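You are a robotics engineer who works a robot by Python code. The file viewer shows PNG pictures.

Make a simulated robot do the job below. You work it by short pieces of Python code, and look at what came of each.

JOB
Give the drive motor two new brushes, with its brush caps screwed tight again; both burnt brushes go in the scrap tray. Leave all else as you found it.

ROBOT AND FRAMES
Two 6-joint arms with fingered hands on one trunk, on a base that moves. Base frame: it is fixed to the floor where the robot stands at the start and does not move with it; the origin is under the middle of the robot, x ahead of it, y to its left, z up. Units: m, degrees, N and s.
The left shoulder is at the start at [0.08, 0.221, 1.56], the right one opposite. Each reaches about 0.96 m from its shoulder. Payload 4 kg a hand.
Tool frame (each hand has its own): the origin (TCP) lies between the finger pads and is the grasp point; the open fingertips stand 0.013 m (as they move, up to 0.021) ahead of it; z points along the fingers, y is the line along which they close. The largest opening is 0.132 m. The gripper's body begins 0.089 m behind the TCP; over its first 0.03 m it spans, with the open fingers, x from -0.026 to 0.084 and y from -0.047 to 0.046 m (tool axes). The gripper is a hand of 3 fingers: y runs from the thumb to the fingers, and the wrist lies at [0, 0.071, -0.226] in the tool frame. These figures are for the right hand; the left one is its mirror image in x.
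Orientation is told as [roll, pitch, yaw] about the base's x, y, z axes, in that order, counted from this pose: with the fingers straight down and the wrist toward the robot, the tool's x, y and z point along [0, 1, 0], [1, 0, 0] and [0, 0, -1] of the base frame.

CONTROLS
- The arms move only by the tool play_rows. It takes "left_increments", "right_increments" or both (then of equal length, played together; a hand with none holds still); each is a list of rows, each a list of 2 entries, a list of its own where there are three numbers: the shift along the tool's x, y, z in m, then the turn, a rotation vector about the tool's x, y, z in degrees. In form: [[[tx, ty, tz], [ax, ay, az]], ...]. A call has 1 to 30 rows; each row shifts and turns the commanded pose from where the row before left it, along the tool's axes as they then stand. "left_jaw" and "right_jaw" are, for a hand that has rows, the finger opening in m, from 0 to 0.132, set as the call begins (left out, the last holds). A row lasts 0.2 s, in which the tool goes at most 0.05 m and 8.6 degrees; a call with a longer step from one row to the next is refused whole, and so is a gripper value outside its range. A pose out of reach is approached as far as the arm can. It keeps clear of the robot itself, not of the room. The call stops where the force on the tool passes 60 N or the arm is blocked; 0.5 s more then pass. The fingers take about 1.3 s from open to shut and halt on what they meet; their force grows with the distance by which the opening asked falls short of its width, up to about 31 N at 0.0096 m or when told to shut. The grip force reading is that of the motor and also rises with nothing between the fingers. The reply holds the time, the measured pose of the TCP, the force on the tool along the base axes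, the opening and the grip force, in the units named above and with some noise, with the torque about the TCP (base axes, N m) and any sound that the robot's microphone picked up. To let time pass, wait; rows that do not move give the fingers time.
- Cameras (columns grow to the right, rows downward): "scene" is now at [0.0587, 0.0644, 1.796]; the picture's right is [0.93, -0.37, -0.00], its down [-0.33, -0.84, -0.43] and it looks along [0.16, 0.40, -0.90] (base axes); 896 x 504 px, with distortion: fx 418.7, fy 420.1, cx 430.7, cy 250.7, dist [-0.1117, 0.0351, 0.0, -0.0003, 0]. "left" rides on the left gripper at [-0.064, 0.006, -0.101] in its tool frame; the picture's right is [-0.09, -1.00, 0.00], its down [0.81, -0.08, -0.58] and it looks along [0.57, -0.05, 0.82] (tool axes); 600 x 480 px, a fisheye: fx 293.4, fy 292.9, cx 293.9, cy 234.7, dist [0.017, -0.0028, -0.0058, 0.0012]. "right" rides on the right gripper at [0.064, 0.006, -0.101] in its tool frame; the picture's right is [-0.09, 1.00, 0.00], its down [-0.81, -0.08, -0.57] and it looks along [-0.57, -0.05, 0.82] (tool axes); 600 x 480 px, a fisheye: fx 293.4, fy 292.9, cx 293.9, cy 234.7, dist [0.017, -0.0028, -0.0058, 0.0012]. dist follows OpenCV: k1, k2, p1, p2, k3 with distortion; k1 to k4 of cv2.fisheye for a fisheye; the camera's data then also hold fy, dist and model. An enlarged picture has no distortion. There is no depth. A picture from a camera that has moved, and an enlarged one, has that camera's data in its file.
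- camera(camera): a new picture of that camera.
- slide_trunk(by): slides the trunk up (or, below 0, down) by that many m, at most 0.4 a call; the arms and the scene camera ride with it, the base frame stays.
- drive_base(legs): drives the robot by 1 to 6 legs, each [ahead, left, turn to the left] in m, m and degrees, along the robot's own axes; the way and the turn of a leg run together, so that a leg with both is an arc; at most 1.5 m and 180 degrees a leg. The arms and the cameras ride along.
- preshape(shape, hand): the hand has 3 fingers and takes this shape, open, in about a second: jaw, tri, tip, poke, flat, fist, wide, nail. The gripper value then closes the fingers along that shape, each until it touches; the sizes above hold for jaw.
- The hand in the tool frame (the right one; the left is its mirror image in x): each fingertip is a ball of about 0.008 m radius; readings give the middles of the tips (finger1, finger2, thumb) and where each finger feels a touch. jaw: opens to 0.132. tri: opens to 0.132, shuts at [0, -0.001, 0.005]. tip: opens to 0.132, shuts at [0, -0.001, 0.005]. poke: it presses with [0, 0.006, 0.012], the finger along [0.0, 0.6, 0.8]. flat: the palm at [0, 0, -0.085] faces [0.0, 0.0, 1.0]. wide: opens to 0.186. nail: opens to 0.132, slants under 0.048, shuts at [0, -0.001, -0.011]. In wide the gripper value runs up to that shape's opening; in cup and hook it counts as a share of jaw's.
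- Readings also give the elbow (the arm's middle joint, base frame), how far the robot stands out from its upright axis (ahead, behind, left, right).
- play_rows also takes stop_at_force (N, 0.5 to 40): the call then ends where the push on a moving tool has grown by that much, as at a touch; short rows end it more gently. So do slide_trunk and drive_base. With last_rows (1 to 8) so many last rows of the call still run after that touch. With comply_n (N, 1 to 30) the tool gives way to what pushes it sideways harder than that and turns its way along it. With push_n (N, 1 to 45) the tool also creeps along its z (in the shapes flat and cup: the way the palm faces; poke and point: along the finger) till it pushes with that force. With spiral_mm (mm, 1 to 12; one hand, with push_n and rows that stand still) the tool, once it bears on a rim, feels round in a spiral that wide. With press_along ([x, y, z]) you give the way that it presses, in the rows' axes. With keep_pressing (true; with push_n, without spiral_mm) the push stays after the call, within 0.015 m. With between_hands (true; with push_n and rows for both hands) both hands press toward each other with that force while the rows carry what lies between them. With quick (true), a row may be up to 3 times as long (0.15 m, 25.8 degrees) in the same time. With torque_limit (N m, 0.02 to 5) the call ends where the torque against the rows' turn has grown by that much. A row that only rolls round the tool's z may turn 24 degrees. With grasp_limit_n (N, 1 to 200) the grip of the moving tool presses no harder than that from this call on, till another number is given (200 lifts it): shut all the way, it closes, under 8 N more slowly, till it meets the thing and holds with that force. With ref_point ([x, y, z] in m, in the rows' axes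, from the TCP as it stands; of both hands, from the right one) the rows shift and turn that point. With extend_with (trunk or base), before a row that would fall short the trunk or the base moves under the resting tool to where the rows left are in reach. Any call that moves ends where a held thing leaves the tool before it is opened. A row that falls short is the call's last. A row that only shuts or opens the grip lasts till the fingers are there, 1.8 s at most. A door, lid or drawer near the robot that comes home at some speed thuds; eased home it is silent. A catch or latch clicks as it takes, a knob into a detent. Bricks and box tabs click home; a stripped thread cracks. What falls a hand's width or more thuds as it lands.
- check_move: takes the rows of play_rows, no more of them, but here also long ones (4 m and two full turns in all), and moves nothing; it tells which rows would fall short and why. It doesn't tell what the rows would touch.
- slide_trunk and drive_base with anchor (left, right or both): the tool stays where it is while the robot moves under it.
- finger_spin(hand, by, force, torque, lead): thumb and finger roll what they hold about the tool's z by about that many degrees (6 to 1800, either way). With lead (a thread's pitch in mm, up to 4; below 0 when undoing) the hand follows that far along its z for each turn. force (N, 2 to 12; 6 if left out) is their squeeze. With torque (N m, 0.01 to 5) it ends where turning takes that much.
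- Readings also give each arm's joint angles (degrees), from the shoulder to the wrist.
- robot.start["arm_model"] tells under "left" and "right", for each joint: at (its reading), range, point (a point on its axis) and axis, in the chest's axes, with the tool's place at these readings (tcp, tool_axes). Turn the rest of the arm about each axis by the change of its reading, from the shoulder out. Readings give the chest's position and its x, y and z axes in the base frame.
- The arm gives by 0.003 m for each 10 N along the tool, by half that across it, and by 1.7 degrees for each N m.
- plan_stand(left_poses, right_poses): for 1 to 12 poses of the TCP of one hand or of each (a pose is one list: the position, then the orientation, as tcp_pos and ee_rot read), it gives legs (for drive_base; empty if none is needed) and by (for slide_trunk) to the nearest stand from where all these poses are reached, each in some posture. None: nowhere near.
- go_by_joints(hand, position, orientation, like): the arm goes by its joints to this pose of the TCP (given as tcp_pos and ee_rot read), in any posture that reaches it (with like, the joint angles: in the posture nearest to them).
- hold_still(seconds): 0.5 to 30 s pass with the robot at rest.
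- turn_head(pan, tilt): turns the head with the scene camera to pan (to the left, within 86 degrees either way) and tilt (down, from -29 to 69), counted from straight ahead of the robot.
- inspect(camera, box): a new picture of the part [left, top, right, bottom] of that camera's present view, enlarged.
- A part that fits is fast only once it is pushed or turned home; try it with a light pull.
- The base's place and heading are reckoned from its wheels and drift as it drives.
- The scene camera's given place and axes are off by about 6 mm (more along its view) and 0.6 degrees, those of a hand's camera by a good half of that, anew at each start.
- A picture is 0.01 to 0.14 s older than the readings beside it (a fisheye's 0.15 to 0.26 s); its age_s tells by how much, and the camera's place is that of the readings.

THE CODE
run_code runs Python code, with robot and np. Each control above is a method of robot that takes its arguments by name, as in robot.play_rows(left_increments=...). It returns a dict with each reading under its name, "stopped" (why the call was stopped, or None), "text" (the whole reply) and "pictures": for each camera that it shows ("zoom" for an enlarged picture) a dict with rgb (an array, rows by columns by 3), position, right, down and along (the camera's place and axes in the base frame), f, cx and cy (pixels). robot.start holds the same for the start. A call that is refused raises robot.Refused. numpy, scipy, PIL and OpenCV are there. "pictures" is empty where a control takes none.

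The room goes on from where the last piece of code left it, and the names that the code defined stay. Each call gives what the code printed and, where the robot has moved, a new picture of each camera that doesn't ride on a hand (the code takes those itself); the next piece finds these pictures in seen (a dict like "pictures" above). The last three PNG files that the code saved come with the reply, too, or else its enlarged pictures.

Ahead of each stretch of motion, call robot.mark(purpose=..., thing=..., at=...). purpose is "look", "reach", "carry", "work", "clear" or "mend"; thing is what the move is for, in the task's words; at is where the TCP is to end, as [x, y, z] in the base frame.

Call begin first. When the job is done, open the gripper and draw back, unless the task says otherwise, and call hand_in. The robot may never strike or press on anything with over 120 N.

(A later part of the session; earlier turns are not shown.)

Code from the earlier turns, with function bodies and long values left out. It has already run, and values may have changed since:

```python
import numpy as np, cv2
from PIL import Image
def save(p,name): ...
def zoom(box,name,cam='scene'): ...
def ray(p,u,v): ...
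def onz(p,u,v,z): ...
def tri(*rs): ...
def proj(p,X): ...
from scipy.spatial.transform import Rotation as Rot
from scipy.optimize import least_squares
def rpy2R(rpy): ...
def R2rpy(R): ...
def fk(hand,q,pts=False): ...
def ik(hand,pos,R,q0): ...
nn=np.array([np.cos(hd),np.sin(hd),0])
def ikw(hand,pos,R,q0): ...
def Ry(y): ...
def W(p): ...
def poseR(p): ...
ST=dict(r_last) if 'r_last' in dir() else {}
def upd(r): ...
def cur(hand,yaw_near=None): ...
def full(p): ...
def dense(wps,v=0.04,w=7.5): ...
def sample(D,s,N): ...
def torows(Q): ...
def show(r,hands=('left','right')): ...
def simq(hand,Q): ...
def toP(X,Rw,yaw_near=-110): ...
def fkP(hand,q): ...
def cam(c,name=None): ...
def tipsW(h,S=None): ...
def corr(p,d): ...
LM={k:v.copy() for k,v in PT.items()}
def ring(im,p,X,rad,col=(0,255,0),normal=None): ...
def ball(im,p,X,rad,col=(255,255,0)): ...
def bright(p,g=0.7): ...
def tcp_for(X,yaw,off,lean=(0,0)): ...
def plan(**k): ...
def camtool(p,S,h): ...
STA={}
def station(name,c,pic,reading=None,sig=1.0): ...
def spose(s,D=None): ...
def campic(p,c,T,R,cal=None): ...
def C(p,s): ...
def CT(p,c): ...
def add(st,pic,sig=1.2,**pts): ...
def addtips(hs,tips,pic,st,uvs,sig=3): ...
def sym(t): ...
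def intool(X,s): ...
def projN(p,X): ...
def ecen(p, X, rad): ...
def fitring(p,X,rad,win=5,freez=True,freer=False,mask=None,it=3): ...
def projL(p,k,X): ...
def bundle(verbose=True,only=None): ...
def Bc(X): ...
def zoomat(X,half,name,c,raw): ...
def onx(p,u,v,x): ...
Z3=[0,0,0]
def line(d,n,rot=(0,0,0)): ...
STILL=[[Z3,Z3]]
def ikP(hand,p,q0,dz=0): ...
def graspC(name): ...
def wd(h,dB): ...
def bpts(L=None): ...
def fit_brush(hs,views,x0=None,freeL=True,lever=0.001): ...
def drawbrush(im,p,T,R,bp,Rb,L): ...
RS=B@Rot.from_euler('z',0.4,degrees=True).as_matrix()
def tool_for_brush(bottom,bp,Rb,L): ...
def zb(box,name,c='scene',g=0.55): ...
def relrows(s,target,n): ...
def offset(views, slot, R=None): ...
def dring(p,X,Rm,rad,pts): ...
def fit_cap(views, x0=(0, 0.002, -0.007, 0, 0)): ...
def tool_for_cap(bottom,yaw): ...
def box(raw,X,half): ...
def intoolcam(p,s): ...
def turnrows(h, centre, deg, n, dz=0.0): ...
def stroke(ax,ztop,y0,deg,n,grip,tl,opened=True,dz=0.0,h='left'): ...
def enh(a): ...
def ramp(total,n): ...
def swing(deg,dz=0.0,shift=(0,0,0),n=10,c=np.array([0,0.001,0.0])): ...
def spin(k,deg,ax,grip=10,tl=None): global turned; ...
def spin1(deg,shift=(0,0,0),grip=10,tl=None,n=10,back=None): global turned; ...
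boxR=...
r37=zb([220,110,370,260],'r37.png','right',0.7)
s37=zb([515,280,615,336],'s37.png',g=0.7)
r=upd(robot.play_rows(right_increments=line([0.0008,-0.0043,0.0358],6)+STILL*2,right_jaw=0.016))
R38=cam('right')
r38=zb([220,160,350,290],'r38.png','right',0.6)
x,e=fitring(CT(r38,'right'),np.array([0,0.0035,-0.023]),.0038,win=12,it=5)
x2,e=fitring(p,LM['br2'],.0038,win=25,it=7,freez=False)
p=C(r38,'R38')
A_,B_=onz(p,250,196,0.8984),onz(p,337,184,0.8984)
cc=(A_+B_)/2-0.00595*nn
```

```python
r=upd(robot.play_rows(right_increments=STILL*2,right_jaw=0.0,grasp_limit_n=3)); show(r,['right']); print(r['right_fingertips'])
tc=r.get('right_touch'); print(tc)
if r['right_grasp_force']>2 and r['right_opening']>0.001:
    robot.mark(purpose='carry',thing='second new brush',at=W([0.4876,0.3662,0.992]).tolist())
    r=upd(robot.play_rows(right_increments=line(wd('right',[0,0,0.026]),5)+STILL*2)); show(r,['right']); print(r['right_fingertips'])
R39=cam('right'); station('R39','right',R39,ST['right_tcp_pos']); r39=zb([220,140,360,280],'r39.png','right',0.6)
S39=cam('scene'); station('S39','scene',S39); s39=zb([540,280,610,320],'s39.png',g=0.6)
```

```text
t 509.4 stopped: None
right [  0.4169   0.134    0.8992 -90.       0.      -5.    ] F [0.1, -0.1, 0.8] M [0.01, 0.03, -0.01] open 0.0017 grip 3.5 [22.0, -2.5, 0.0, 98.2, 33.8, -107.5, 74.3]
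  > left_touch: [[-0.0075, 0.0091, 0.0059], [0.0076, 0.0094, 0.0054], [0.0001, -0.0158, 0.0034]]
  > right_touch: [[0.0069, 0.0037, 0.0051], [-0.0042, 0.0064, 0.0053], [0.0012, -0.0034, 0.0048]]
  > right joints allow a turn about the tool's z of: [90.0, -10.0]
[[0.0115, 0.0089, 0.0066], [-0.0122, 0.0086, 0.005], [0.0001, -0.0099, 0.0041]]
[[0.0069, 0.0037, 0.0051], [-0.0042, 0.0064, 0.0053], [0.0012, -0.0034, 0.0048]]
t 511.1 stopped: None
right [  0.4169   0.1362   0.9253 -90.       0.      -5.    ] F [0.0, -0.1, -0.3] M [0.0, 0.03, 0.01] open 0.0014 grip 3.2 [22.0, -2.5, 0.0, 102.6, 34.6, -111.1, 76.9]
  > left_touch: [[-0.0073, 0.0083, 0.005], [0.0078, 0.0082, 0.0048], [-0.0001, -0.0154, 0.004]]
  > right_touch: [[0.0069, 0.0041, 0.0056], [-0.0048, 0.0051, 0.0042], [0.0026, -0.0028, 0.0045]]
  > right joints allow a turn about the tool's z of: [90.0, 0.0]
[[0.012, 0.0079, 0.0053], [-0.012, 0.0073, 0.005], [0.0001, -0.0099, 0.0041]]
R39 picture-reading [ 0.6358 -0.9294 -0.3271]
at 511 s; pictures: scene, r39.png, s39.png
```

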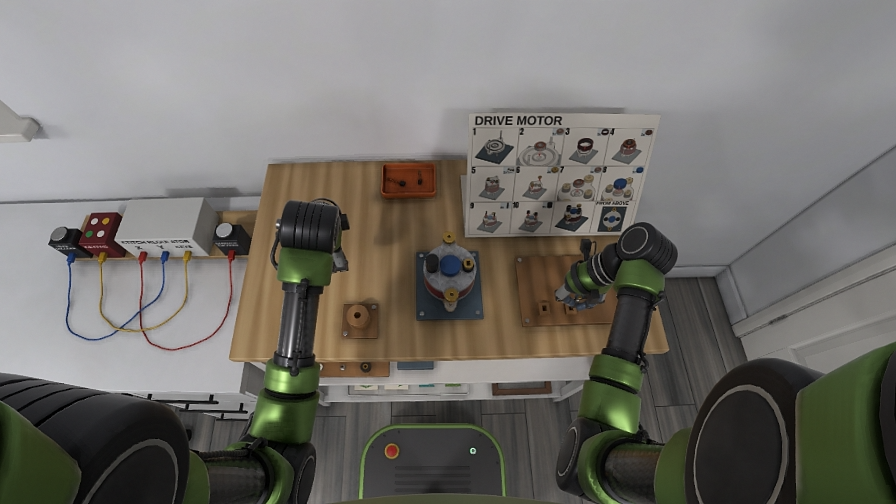

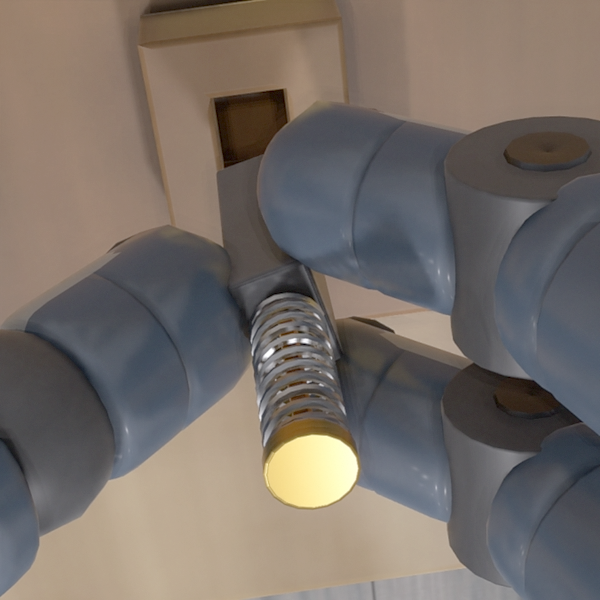

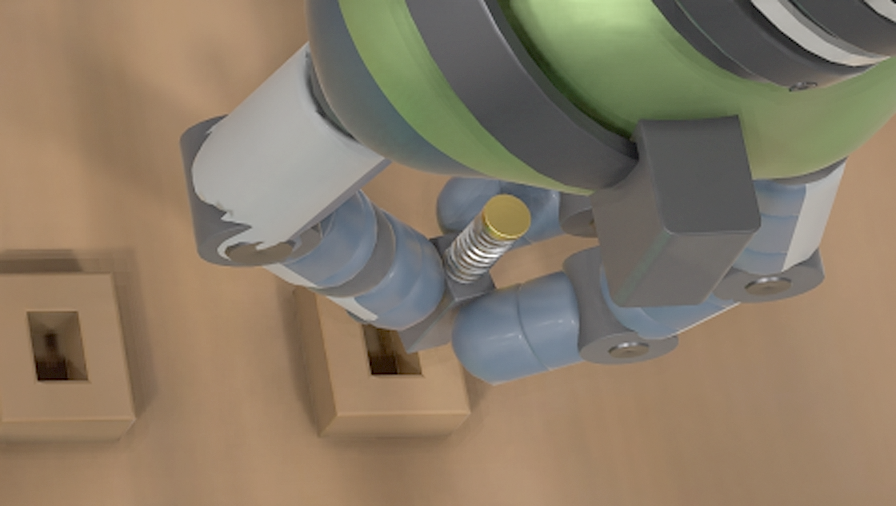

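```python
BL=0.026
bp,Rb,Lb=fit_brush('R39',[(r39,'R39',dict(head=(311,470),tFL=(230,288),tFR=(297,261),tNR=(339,358,3),bFL=(218,171))),(s39,'S39',dict(head=(507,217),tNL=(457,302),tNR=(495,289),bNL=(408,353),bNR=(449,343,3)))],freeL=False)
im=bright(r39); drawbrush(im,C(r39,'R39'),*spose('R39'),bp,Rb,Lb); Image.fromarray(im).save('o.png')
slotR=np.mean([LM[k] for k in('srFL','srFR','srNL','srNR')],0); print(Bc(slotR))
hv=tool_for_brush(slotR+[0,0,0.007],bp,Rb,Lb); print(hv)
WP=[[0.424,0.17,0.975,-100,0,-4],[0.458,0.275,1.02,hv[3],hv[4],hv[5]],[hv[0]-0.003,hv[1]-0.02,1.022,hv[3],hv[4],hv[5]],hv]
kw,Q=plan(v=0.035,right=WP)
for o in simq('right',Q['right']): print(o)
rows=kw['right_increments']+STILL*2
t=robot.check_move(right_increments=rows)['text']; print(t)
```

```text
pos [-0.8693  1.7577  1.898 ] rot [  5.2979   1.8314 -14.8087] L 0.02600062957568333 +- [0.3902 0.1047 0.6768] [0.2195 0.3295 0.8366] cost 56.0 off [-0.0002 -0.     -0.0001  2.37    0.0734  1.1343]
res [-0.  -0.  -0.  -0.7  0.8 -3.1 -0.2  4.1 -1.9  1.9 -1.2 -1.2  1.9  2.4
  0.1  1.1 -0.6  0.4 -1.4  0.4  1.6  1.2  0.2 -0.8  0.3 -0.9  0.1]
tilt/yaw in bench [ 0.2974 -1.2601 15.0114] bottom [0.4167 0.134  0.8974]
[0.4875 0.3665 0.9757]
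[   0.4889    0.3681    1.0104 -104.4204   -2.4574   -5.0207]
([0.417, 0.136, 0.925, -90.0, 0.0, -5.0], [21, -2, 102, 34, -111, 78], 0.0)
([0.417, 0.139, 0.931, -91.287, 0.0, -4.847], [21, -2, 104, 35, -111, 80], 0.0)
([0.419, 0.148, 0.949, -95.062, 0.0, -4.419], [20, -3, 107, 37, -110, 85], 0.0)
([0.424, 0.169, 0.974, -99.874, 0.0, -4.001], [17, -4, 112, 38, -109, 94], 0.0)
([0.431, 0.195, 0.992, -101.951, -0.46, -4.191], [12, -3, 114, 38, -107, 102], 0.0)
([0.44, 0.223, 1.007, -103.364, -1.379, -4.573], [7, -2, 115, 37, -106, 109], 0.0)
([0.45, 0.253, 1.017, -104.217, -2.211, -4.918], [2, 0, 115, 35, -105, 115], 0.0)
([0.461, 0.284, 1.02, -104.42, -2.457, -5.021], [-3, 2, 113, 34, -103, 119], 0.0)
([0.474, 0.314, 1.022, -104.42, -2.457, -5.021], [-7, 5, 111, 33, -101, 122], 0.0)
([0.485, 0.345, 1.022, -104.42, -2.457, -5.021], [-11, 7, 108, 32, -98, 125], 0.0)
([0.488, 0.363, 1.014, -104.42, -2.457, -5.021], [-13, 7, 106, 31, -96, 126], 0.0)
([0.489, 0.368, 1.01, -104.42, -2.457, -5.021], [-14, 7, 105, 30, -95, 126], 0.0)
every row is in reach
right fingertips at the last pose, as now bent (base frame): [[0.376, 0.484, 1.005], [0.352, 0.484, 1.006], [0.364, 0.502, 1.006]]
at 511 s; pictures: scene, o.png
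```

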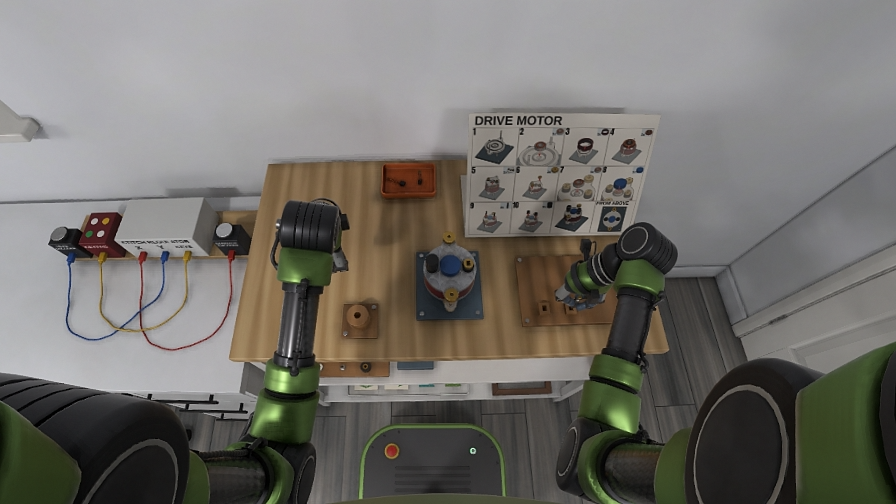

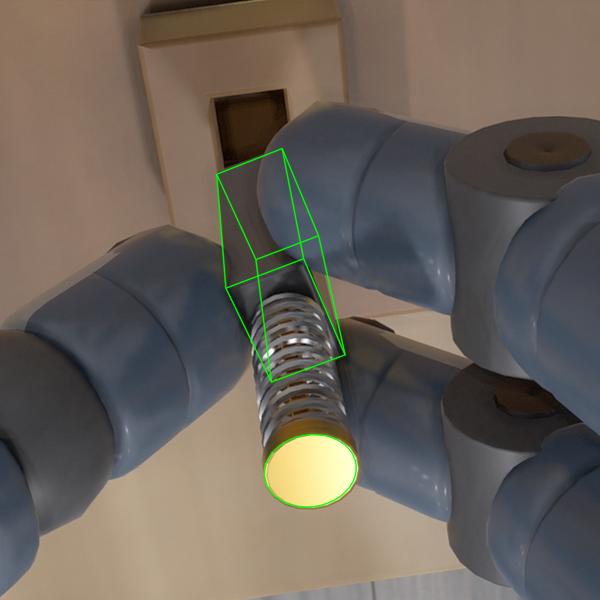

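```python
r=upd(robot.play_rows(right_increments=rows)); show(r,['right']); print(r['right_fingertips'])
R40=cam('right'); station('R40','right',R40,ST['right_tcp_pos']); 
S40=cam('scene'); station('S40','scene',S40)
L40=cam('left'); station('L40','left',L40,ST['left_tcp_pos'])
l40=zb(boxR,'l40.png','left'); s40=zb([447,246,491,271],'s40.png'); r40=zb([230,150,350,270],'r40.png','right')
```

```text
t 513.8 stopped: None
right [   0.4899    0.3693    1.0097 -104.5432   -2.2496   -5.0987] F [0.9, -0.2, -0.1] M [-0.01, 0.02, -0.02] open 0.0014 grip 3.5 [-14.0, 6.8, 0.0, 106.3, 30.5, -95.0, 126.1]
  > left_touch: [[-0.0076, 0.0085, 0.0044], [0.008, 0.0088, 0.0051], [-0.0001, -0.0145, 0.0035]]
  > right_touch: [[0.0069, 0.0043, 0.0053], [-0.0044, 0.005, 0.0052], [0.0018, -0.0035, 0.0045]]
  > right joints allow a turn about the tool's z of: [40.0, -30.0]
[[0.012, 0.0079, 0.0053], [-0.012, 0.0073, 0.005], [0.0001, -0.0099, 0.0041]]
R40 picture-reading [ 0.7393  0.3783 -0.6641]
L40 picture-reading [0.8957 0.1012 1.5067]
at 514 s; pictures: scene, l40.png, s40.png, r40.png
```

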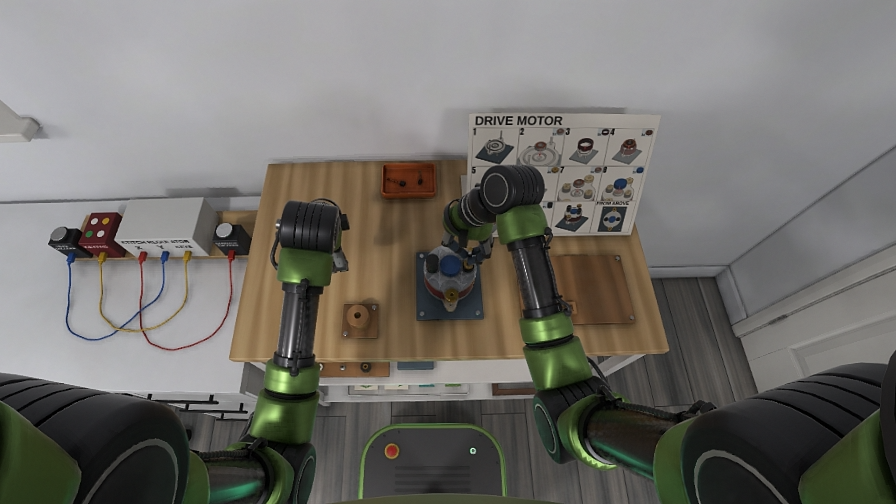

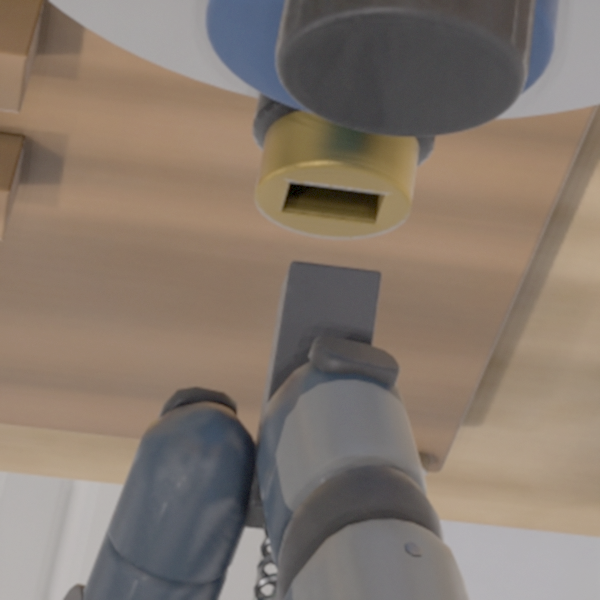

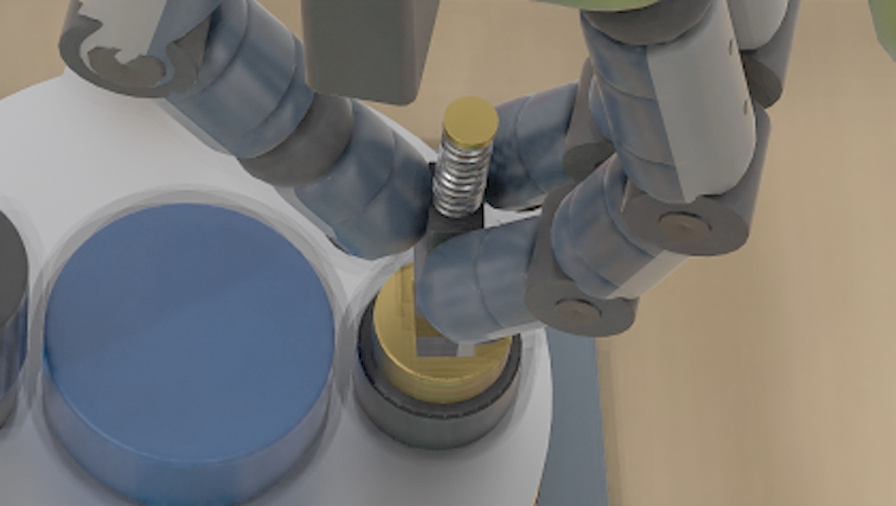

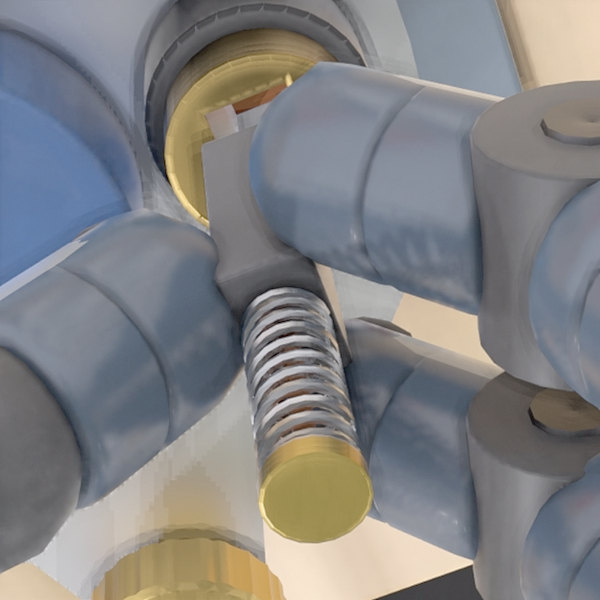

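```python
add('L40',l40,1.5,srNL=(290,183),srFL=(384,195),srNR=(282,212),srFR=(376,223),holdR=(333,201))
add('S40',s40,1.5,srNL=(417,356),srNR=(476,355),blue=(190,335))
add('R40',r40,2,srFL=(206,115),srFR=(285,82))
bundle(only=['R40','S40','L40','holdR','srFL','srFR','srNL','srNR'])
slotR=np.mean([LM[k] for k in('srFL','srFR','srNL','srNR')],0); print(Bc(slotR))
V=[(r40,'R40',dict(bFL=(202,146,2),tFL=(219,285,5),tFR=(307,254,4),tNR=(353,362,3),head=(315,495))),
 (s40,'S40',dict(head=(470,122),tNL=(427,232,4))),(l40,'L40',dict(bNL=(292,262),bFL=(381,271)))]
bp,Rb,Lb=fit_brush('R40',V,lever=0.0002,freeL=False)
ims=[]
for pic,s in ((r40,'R40'),(s40,'S40'),(l40,'L40')):
    im=bright(pic,.55); p=C(pic,s); drawbrush(im,p,*spose('R40'),bp,Rb,Lb)
    q=np.array([proj(p,LM[k]) for k in('srFL','srFR','srNR','srNL')]); cv2.polylines(im,[np.round(q*16).astype(np.int32)],True,(255,0,0),1,cv2.LINE_AA,4)
    ims.append(im[50:550,120:520] if s!='S40' else im[:500,260:660])
Image.fromarray(np.hstack(ims)).save('o.png')
```

```text
cost 178.17300396680193 368
scene [ 0.3386 -5.8781 -7.3097] [ 0.0777 -0.2577  0.1582] +- [2.1141 2.1857 1.8208]
left [-0.396  -0.9698  4.0091] [-0.1236 -0.1948  0.0132] +- [0.3363 0.3181 0.5823]
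right [4.4363 2.7156 4.4507] [0.1203 0.2217 0.3723] +- [0.2791 0.2735 0.4743]
L40 [-0.2007  0.0982 -0.2947] [ 0.0412  0.0187 -0.0259]
R40 [-1.081  -0.2155  0.4404] [-0.004   0.0195 -0.0001]
S40 [ 0.0194 -0.0061  0.0542] [ 0.0192 -0.0137 -0.0367]
holdR [0.488  0.366  0.9751] [0.3649 0.4268 0.5922]
srFL [0.4941 0.3708 0.9756] [0.3432 0.3558 0.5744]
srFR [0.4943 0.3623 0.9755] [0.3538 0.3807 0.5933]
srNL [0.4815 0.3707 0.9756] [0.3478 0.368  0.5812]
srNR [0.4816 0.362  0.9755] [0.3447 0.3527 0.5827]
res c2FL R7 [-1.5819  2.9494]
res slFL R8 [2.6504 1.6701]
res slNR R8 [-1.9681 -1.3319]
res c1NL S13 [-0.6547  1.7982]
res [0.012  0.0186 0.0057] R13 [-1.7041 -1.6859]
[0.4879 0.3664 0.9755]
pos [ 0.8757  2.1614 -0.869 ] rot [  5.7412   0.2593 -12.5133] L 0.025999574045544628 +- [0.12   0.0912 0.1731] [0.2506 0.295  1.158 ] cost 19.4 off [ 0.0001  0.0002 -0.0003 -0.1249 -0.0171 -0.07    0.1043 -0.0489  0.1847]
res [ 0.   0.  -0.  -0.1  0.2 -1.1 -1.7  0.6 -2.6  0.4  0.8  0.2  1.  -0.6
 -0.1 -0.3 -0.1 -1.1  0.5  1.   0.5 -0.2  0.9 -0.9 -1.   0.6  0.1 -0. ]
tilt/yaw in bench [ 0.4507  1.2359 -2.1727] bottom [0.489  0.3674 0.9849]
at 514 s; pictures: o.png
```

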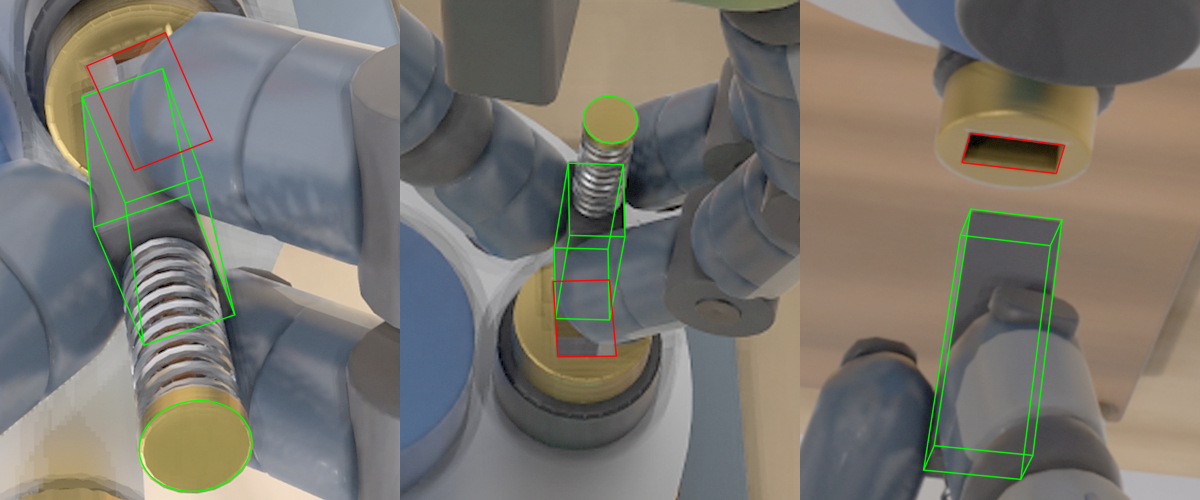

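```python
Rb=Rot.from_euler('z',-1.0,degrees=True).as_matrix()@Rb
tg=tool_for_brush(slotR+[0,0,0.002],bp,Rb,Lb); print(tg,toP(*spose('R40')))
r=upd(robot.play_rows(right_increments=relrows('R40',tg,3)+STILL*2)); show(r,['right'])
R41=cam('right'); station('R41','right',R41,ST['right_tcp_pos']); 
S41=cam('scene'); station('S41','scene',S41)
L41=cam('left'); station('L41','left',L41,ST['left_tcp_pos'])
l41=zb(boxR,'l41.png','left'); s41=zb([447,246,491,271],'s41.png'); r41=zb([255,150,315,210],'r41.png','right')
```

```text
[   0.4875    0.3686    1.0025 -103.1238   -0.8426   -5.6734] [   0.4893    0.3694    1.0098 -104.6317   -2.3195   -5.1571]
t 514.9 stopped: None
right [   0.4868    0.3675    1.0019 -102.8851   -0.9796   -5.6232] F [0.7, -0.6, -0.5] M [0.02, 0.0, -0.01] open 0.0014 grip 3.5 [-14.2, 5.6, 0.0, 106.3, 30.2, -93.9, 123.3]
  > left_touch: [[-0.0081, 0.0086, 0.0048], [0.0074, 0.0087, 0.0051], [0.0006, -0.0152, 0.0038]]
  > right_touch: [[0.0069, 0.0041, 0.0051], [-0.0047, 0.0049, 0.0055], [0.0017, -0.0034, 0.0043]]
  > right joints allow a turn about the tool's z of: [50.0, -30.0]
R41 picture-reading [ 1.5524  0.7972 -0.137 ]
L41 picture-reading [0.9109 0.0015 1.6116]
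at 515 s; pictures: scene, l41.png, s41.png, r41.png
```

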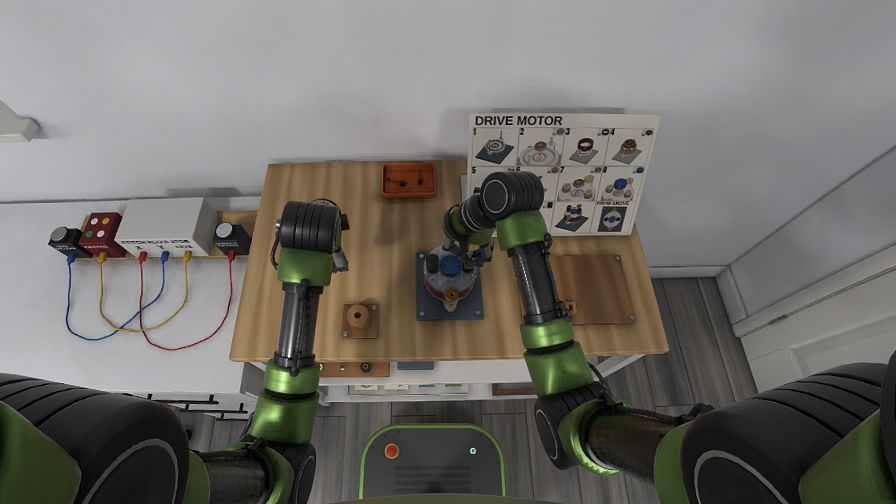

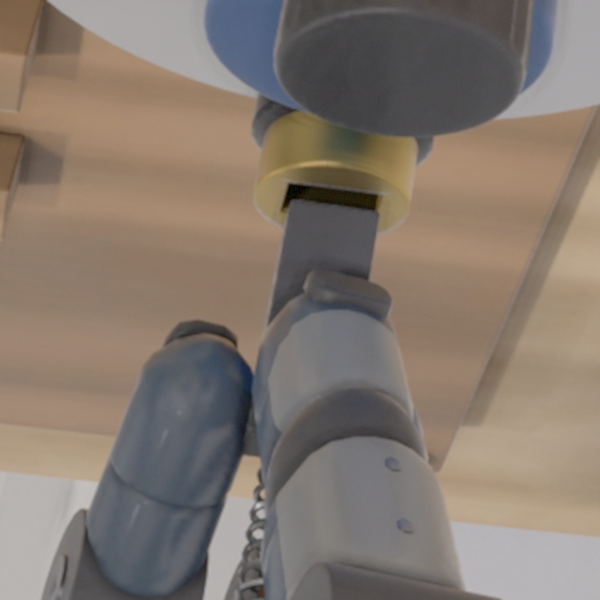

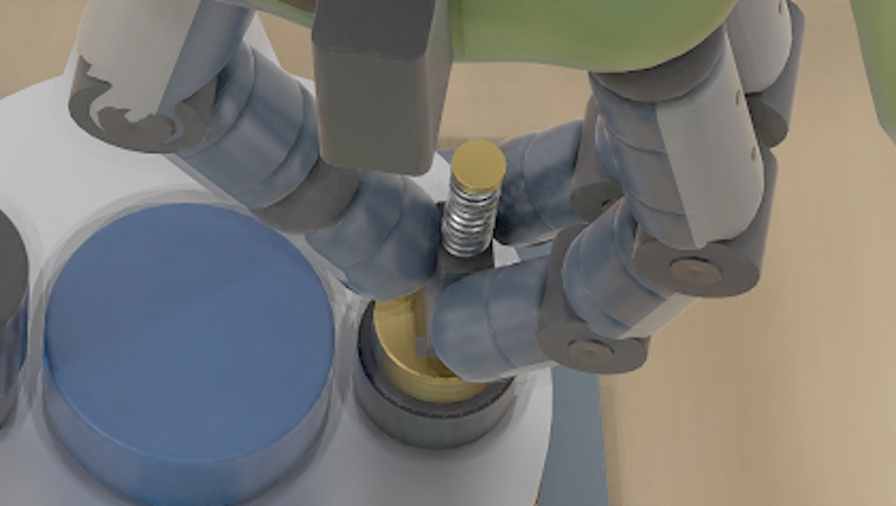

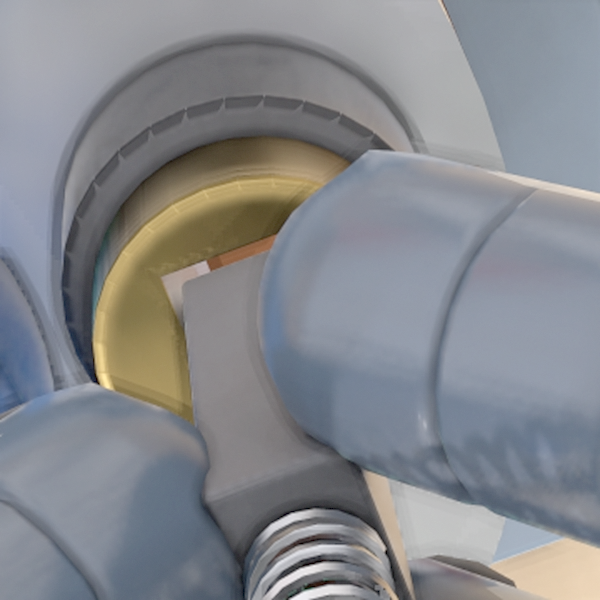

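```python
o=offset([(r41,'R41',dict(FL=(162,276)),dict(FL=(182,282))),(l41,'L41',dict(NL=(289,183),FL=(383,195)),dict(NL=(290,199),FL=(378,210)))],slotR)
# with yaw held at zero
def offset0(views,slot,yaw):
    SLc={'FL':[.00635,.0043,0],'FR':[.00635,-.0043,0],'NL':[-.00635,.0043,0],'NR':[-.00635,-.0043,0]}
    def f(x):
        res=[]; Rz=Rot.from_euler('z',yaw,degrees=True).as_matrix()
        for pic,s,sl,br in views:
            p=C(pic,s); sh=np.mean([np.array(uv)-proj(p,slot+RS@SLc[k]) for k,uv in sl.items()],0)
            for k,uv in br.items(): res.append(proj(p,slot+RS@(x[:3]+Rz@bpts(1e-9)['b'+k]))+sh-uv)
        return np.concatenate(res)
    s=least_squares(f,np.zeros(3),x_scale=1e-3); print('yaw',yaw,'offset mm',s.x*1e3,'res',np.round(s.fun,1)); return s.x
for y in (0,1.5): offset0([(r41,'R41',dict(FL=(162,276)),dict(FL=(182,282))),(l41,'L41',dict(NL=(289,183),FL=(383,195)),dict(NL=(290,199),FL=(378,210)))],slotR,y)
p=C(s41,'S41'); print('head',Bc(onz(p,479,165,slotR[2]+0.002+0.0496))-Bc(slotR), proj(p,LM['srNL']))
```

```text
offset mm [ 0.2286 -0.7896  1.3966] yaw 0.4303638254556942 res [ 0.2  0.4 -0.2 -0.1  1.1 -0.1]
yaw 0 offset mm [ 0.171  -0.8458  1.4238] res [ 0.1  0.2 -0.4 -0.2  0.9  0.1]
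yaw 1.5 offset mm [ 0.263  -0.9915  1.3649] res [ 0.1  0.1 -0.6  0.4  0.8 -0.5]
head [-0.0015 -0.001   0.0516] [417.9793 354.2986]
at 515 s; pictures: none, as the robot has not moved
```

```python
rows=[[wd('right',[-0.0001,0.0008,0]).tolist(),Z3]]+STILL+[[wd('right',[0,0,-0.002]).tolist(),Z3]]*5+STILL*2
r=upd(robot.play_rows(right_increments=rows,stop_at_force=2.0)); show(r,['right']); print(r.get('right_mean force'))
l42=zb(boxR,'l42.png','left'); s42=zb([447,246,491,271],'s42.png'); r42=zb([230,150,350,270],'r42.png','right')
```

```text
t 516.9 stopped: None
right [   0.4877    0.3698    0.9928 -102.8851   -0.9796   -5.6232] F [0.4, 0.0, -0.7] M [-0.02, -0.03, 0.0] open 0.0014 grip 2.4 [-14.4, 5.3, 0.0, 105.1, 30.0, -92.5, 122.8]
  > left_touch: [[-0.0087, 0.0088, 0.0049], [0.0088, 0.0092, 0.0056], [0.0001, -0.0148, 0.0033]]
  > right_touch: [[0.0067, 0.0038, 0.0053], [-0.0051, 0.005, 0.0048], [0.0015, -0.0029, 0.0038]]
  > right joints allow a turn about the tool's z of: [50.0, -40.0]
[0.12, -0.3, 0.08]
at 517 s; pictures: scene, l42.png, s42.png, r42.png
```

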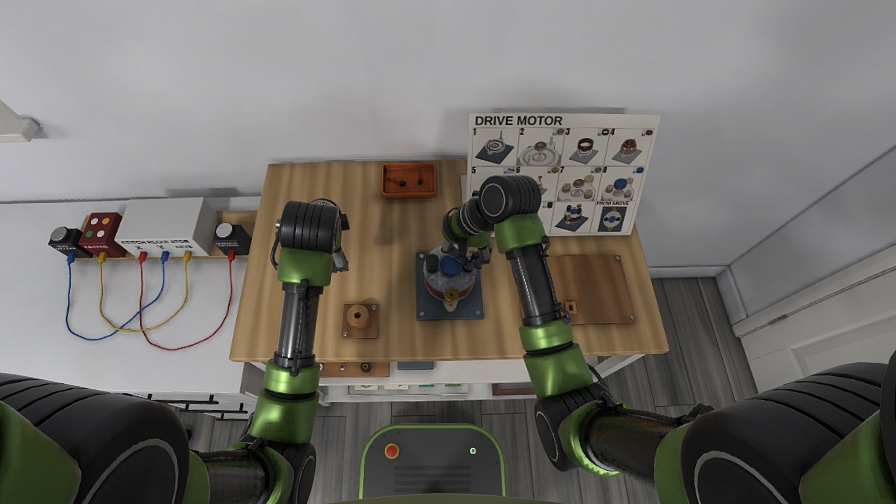

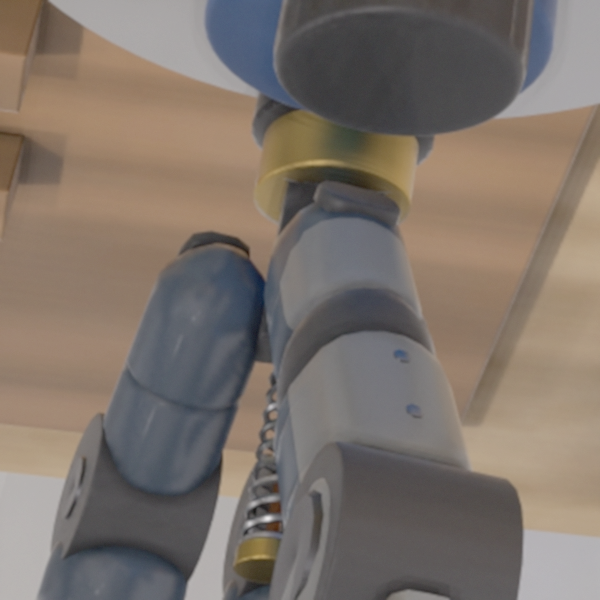

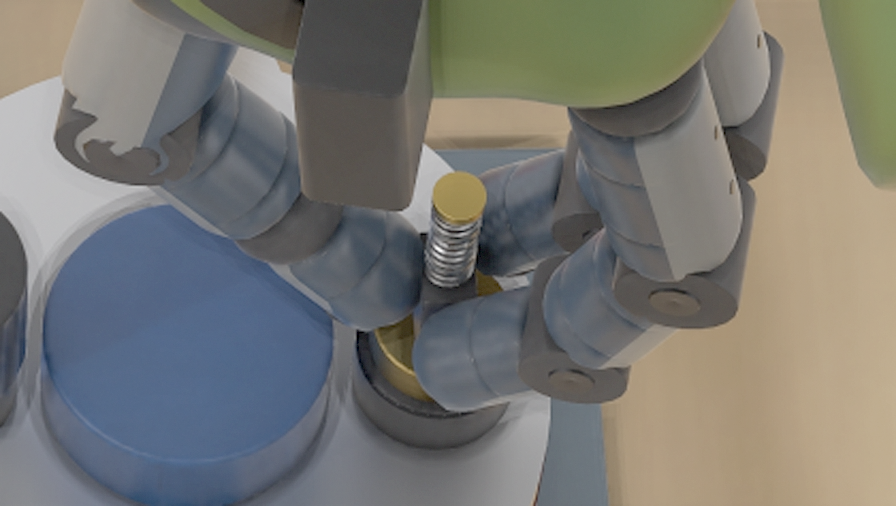

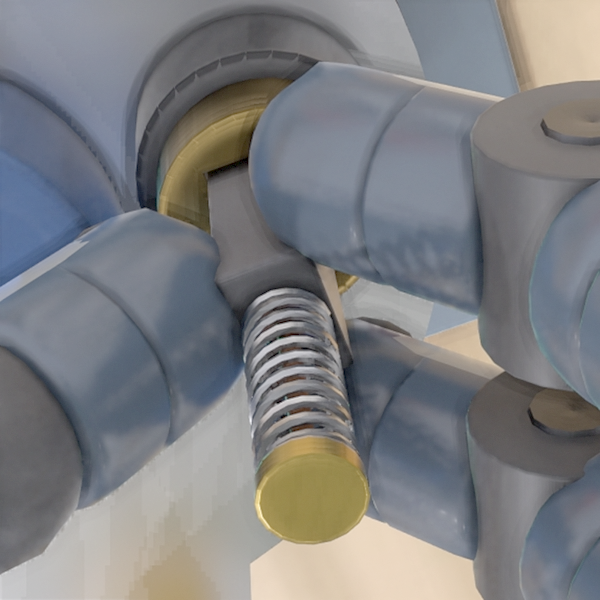

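```python
robot.mark(purpose='clear',thing='second new brush',at=ST['right_tcp_pos'])
r=upd(robot.play_rows(right_increments=STILL*3,right_jaw=0.02)); show(r,['right'])
R43=cam('right'); station('R43','right',R43,ST['right_tcp_pos']); S43=cam('scene'); station('S43','scene',S43)
s43=zb([447,246,491,271],'s43.png'); r43=zb([230,150,350,270],'r43.png','right')
lc=zb([240,160,345,265],'lc.png','left',0.45); print(r['left_fingertips'])
```

```text
t 518.5 stopped: None
right [   0.4877    0.3698    0.9929 -102.8851   -0.9796   -5.6232] F [0.3, -0.4, -1.0] M [-0.02, 0.01, 0.02] open 0.0194 grip 0.0 [-14.4, 5.3, 0.0, 105.1, 30.1, -92.5, 122.8]
  > left_touch: [[-0.0084, 0.0093, 0.0038], [0.007, 0.0086, 0.0054], [0.0004, -0.0152, 0.0038]]
  > right joints allow a turn about the tool's z of: [50.0, -40.0]
R43 picture-reading [ 0.8202 -0.1731 -0.7732]
[[-0.0118, 0.0132, 0.005], [0.0123, 0.0142, 0.0051], [0.0004, -0.0206, 0.0036]]
at 519 s; pictures: scene, s43.png, r43.png, lc.png
```

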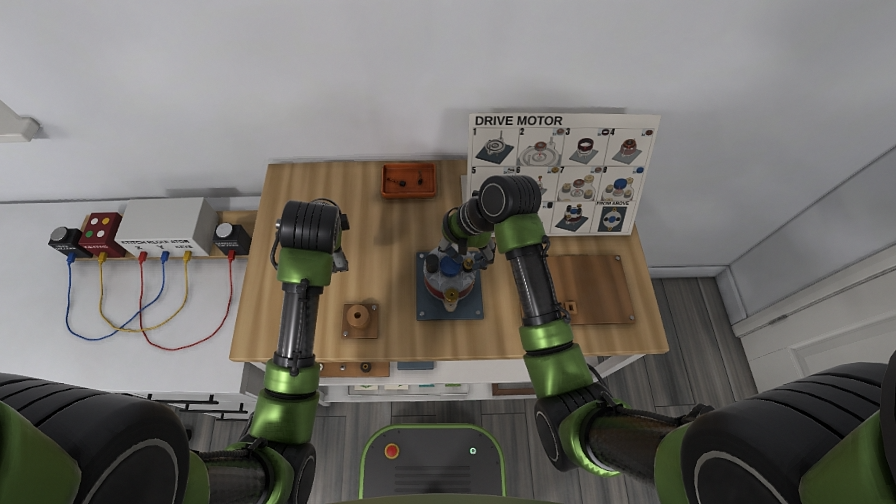

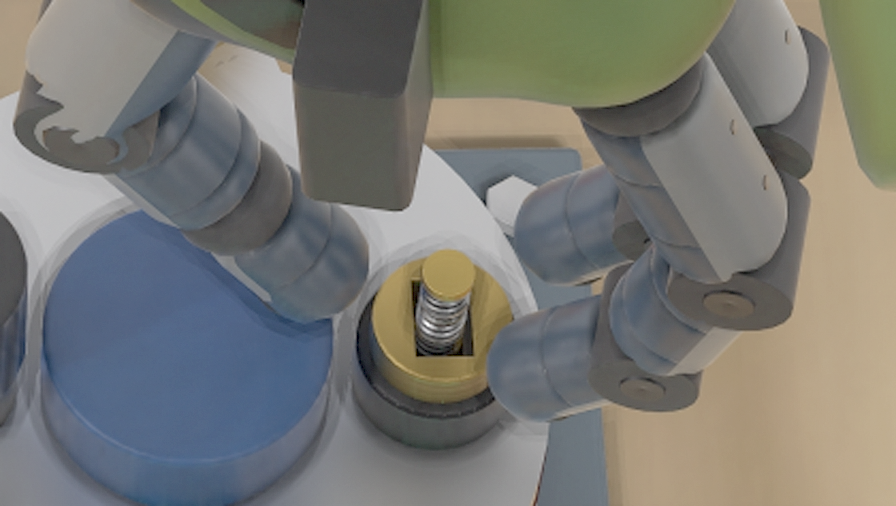

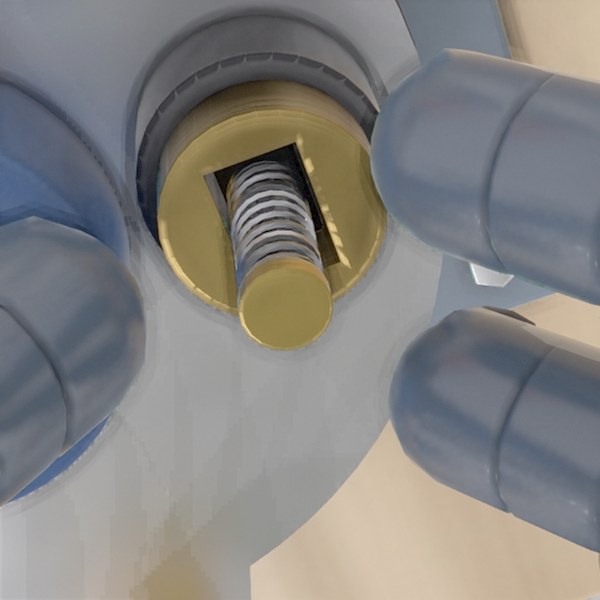

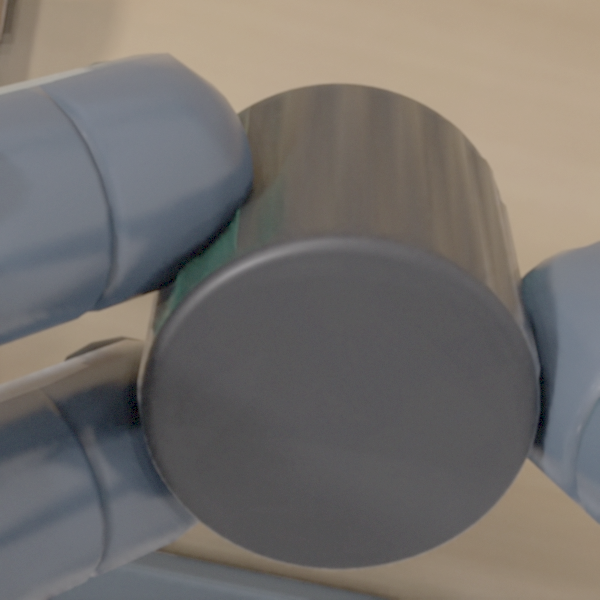

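```python
add('R43',r43,2,srFL=(204,174),srFR=(296,142),srNR=(339,262),newR=(286,308))
add('S43',s43,1.5,srNL=(416,356),srNR=(474,355),newR=(448,273))
bundle(only=['newR','holdR','newL'])
pl=CT(lc,'left')
ct,Rc=fit_cap([(pl,[(140,405),(340,568),(540,405),(200,523),(490,517),(335,234),(270,557),(410,557)],[(240,112),(290,90),(340,83),(400,94),(450,122),(487,162)])])
axR=np.mean([LM[k] for k in('srFL','srFR','srNL','srNR','holdR','capR')],0); axR[2]=0; print(Bc(axR))
hvC=tool_for_cap(axR+[0,0,0.997],-128); print(hvC)
waitR=[0.475,0.12,1.04,-168,0,0]
c=cur('right')
RWp=[c+[0,0,0.03,0,0,1],[0.485,0.30,1.04,-120,0,-2],waitR]
LWp=[[0.482,0.59,1.033,-165,0,0],[hvC[0],0.41,1.035,-136,hvC[4],hvC[5]],hvC+[0,0.002,0.008,0,0,0],hvC]
kw,Q=plan(v=0.035,right=RWp,left=LWp)
for h in Q:
    for o in simq(h,Q[h])[::2]: print(h,o)
for k in kw: kw[k]=kw[k]+STILL*2
t=robot.check_move(**kw)['text']; print(t)
```

```text
cost 181.74611215448869 379
scene [ 0.3254 -5.9779 -7.235 ] [ 0.0746 -0.2583  0.1588] +- [2.0985 2.1799 1.8193]
left [-0.3864 -0.9572  4.0102] [-0.1154 -0.1927  0.0079] +- [0.3356 0.3178 0.5809]
right [4.4498 2.7224 4.4652] [0.1232 0.2201 0.3671] +- [0.2783 0.273  0.4719]
holdR [0.4881 0.3661 0.975 ] [0.3495 0.4111 0.5692]
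newL [0.4875 0.4423 0.991 ] [0.314  0.3519 0.5054]
newR [0.4875 0.3668 0.9912] [0.3662 0.3456 0.6214]
res c2FL R7 [-1.5847  2.9485]
res slFL R8 [2.6555 1.6699]
res slNR R8 [-1.9752 -1.3268]
res c1NL S13 [-0.6558  1.7988]
res [0.012  0.0186 0.0057] R13 [-1.7202 -1.6922]
top [-0.8791 -1.3454 -7.4054] tilt [0.8771 2.3145] bottom [ 0.1729 -1.744  18.619 ] res [ 1.9 -2.   1.   1.6  3.5 -0.5 -2.1 -2.1  0.8 -0.4 -0.4 -1.2 -1.1  1.1]
[0.488  0.3664 0.    ]
[   0.4875    0.3649    1.0156 -128.       -2.3639    0.7338]
right ([0.488, 0.37, 0.993, -102.885, -0.98, -5.623], [-15, 6, 104, 30, -92, 123], 0.0)
right ([0.488, 0.37, 1.018, -102.885, -0.98, -4.868], [-14, 7, 107, 31, -96, 125], 0.0)
right ([0.486, 0.32, 1.039, -114.897, -0.154, -2.461], [-7, 4, 114, 31, -95, 130], 0.0)
right ([0.483, 0.267, 1.04, -128.489, 0.0, -1.419], [0, 1, 117, 29, -91, 135], 0.0)
right ([0.481, 0.215, 1.04, -142.103, 0.0, -0.652], [7, -1, 119, 27, -88, 140], 0.0)
right ([0.478, 0.164, 1.04, -155.729, 0.0, -0.156], [14, -1, 120, 24, -86, 146], 0.0)
right ([0.475, 0.125, 1.04, -166.636, 0.0, -0.002], [19, -1, 120, 20, -83, 152], 0.0)
left ([0.482, 0.63, 1.02, -170.2, -0.099, -0.017], [-7, -4, 119, -11, -77, -163], 0.0)
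left ([0.482, 0.611, 1.028, -167.781, -0.023, -0.012], [-11, -3, 120, -15, -79, -158], 0.0)
left ([0.482, 0.559, 1.034, -160.539, -0.189, 0.072], [-20, 0, 117, -25, -85, -145], 0.0)
left ([0.485, 0.507, 1.035, -152.429, -1.046, 0.34], [-28, 5, 111, -32, -92, -132], 0.0)
left ([0.487, 0.455, 1.035, -143.802, -1.988, 0.623], [-35, 11, 103, -37, -100, -121], 0.0)
left ([0.488, 0.403, 1.035, -134.721, -2.364, 0.734], [-40, 18, 94, -41, -106, -109], 0.0)
left ([0.488, 0.366, 1.021, -128.0, -2.364, 0.734], [-43, 22, 85, -41, -109, -98], 0.0)
every row is in reach
left fingertips at the last pose, as now bent (base frame): [[0.347, 0.48, 1.011], [0.369, 0.471, 1.011], [0.371, 0.508, 1.011]]
right fingertips at the last pose, as now bent (base frame): [[0.411, 0.23, 1.034], [0.4, 0.251, 1.035], [0.438, 0.258, 1.036]]
at 519 s; pictures: scene
```

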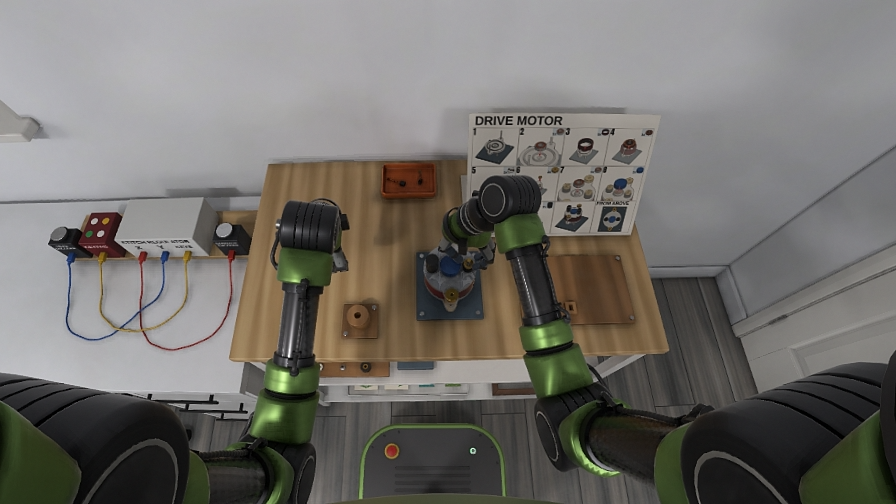

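```python
robot.mark(purpose='carry',thing='right brush cap',at=W(hvC-[0,0,0.024,0,0,0]).tolist())
r=upd(robot.play_rows(**kw)); show(r)
R44=cam('right'); station('R44','right',R44,ST['right_tcp_pos']); L44=cam('left'); station('L44','left',L44,ST['left_tcp_pos'])
boxC=box(C(R44,'R44'),axR+[0,0,0.99],34)
r44=zb(boxC,'r44.png','right',0.6)
l44=zb([215,100,385,270],'l44.png','left',0.55)
```

```text
t 522.3 stopped: None
left [   0.4893    0.3658    1.0162 -127.7204   -2.6073    0.8784] F [-0.5, 0.7, -0.6] M [0.04, -0.02, 0.0] open 0.0187 grip 10.4 [-43.5, 22.4, 0.0, 84.8, -41.3, -109.0, -97.9]
right [   0.475     0.1183    1.0388 -167.8      -0.        0.    ] F [0.6, -1.2, -0.1] M [-0.01, 0.0, -0.02] open 0.0193 grip 0.0 [19.8, -1.6, 0.0, 120.1, 20.3, -83.5, 151.6]
  > left_touch: [[-0.0082, 0.0088, 0.005], [0.0073, 0.0089, 0.0051], [0.0013, -0.0156, 0.0041]]
  > left joints allow a turn about the tool's z of: [80.0, -10.0]
  > right joints allow a turn about the tool's z of: [20.0, -60.0]
R44 picture-reading [ 0.2623 -0.6793 -0.748 ]
L44 picture-reading [0.003  1.6113 0.2838]
at 522 s; pictures: scene, r44.png, l44.png
```

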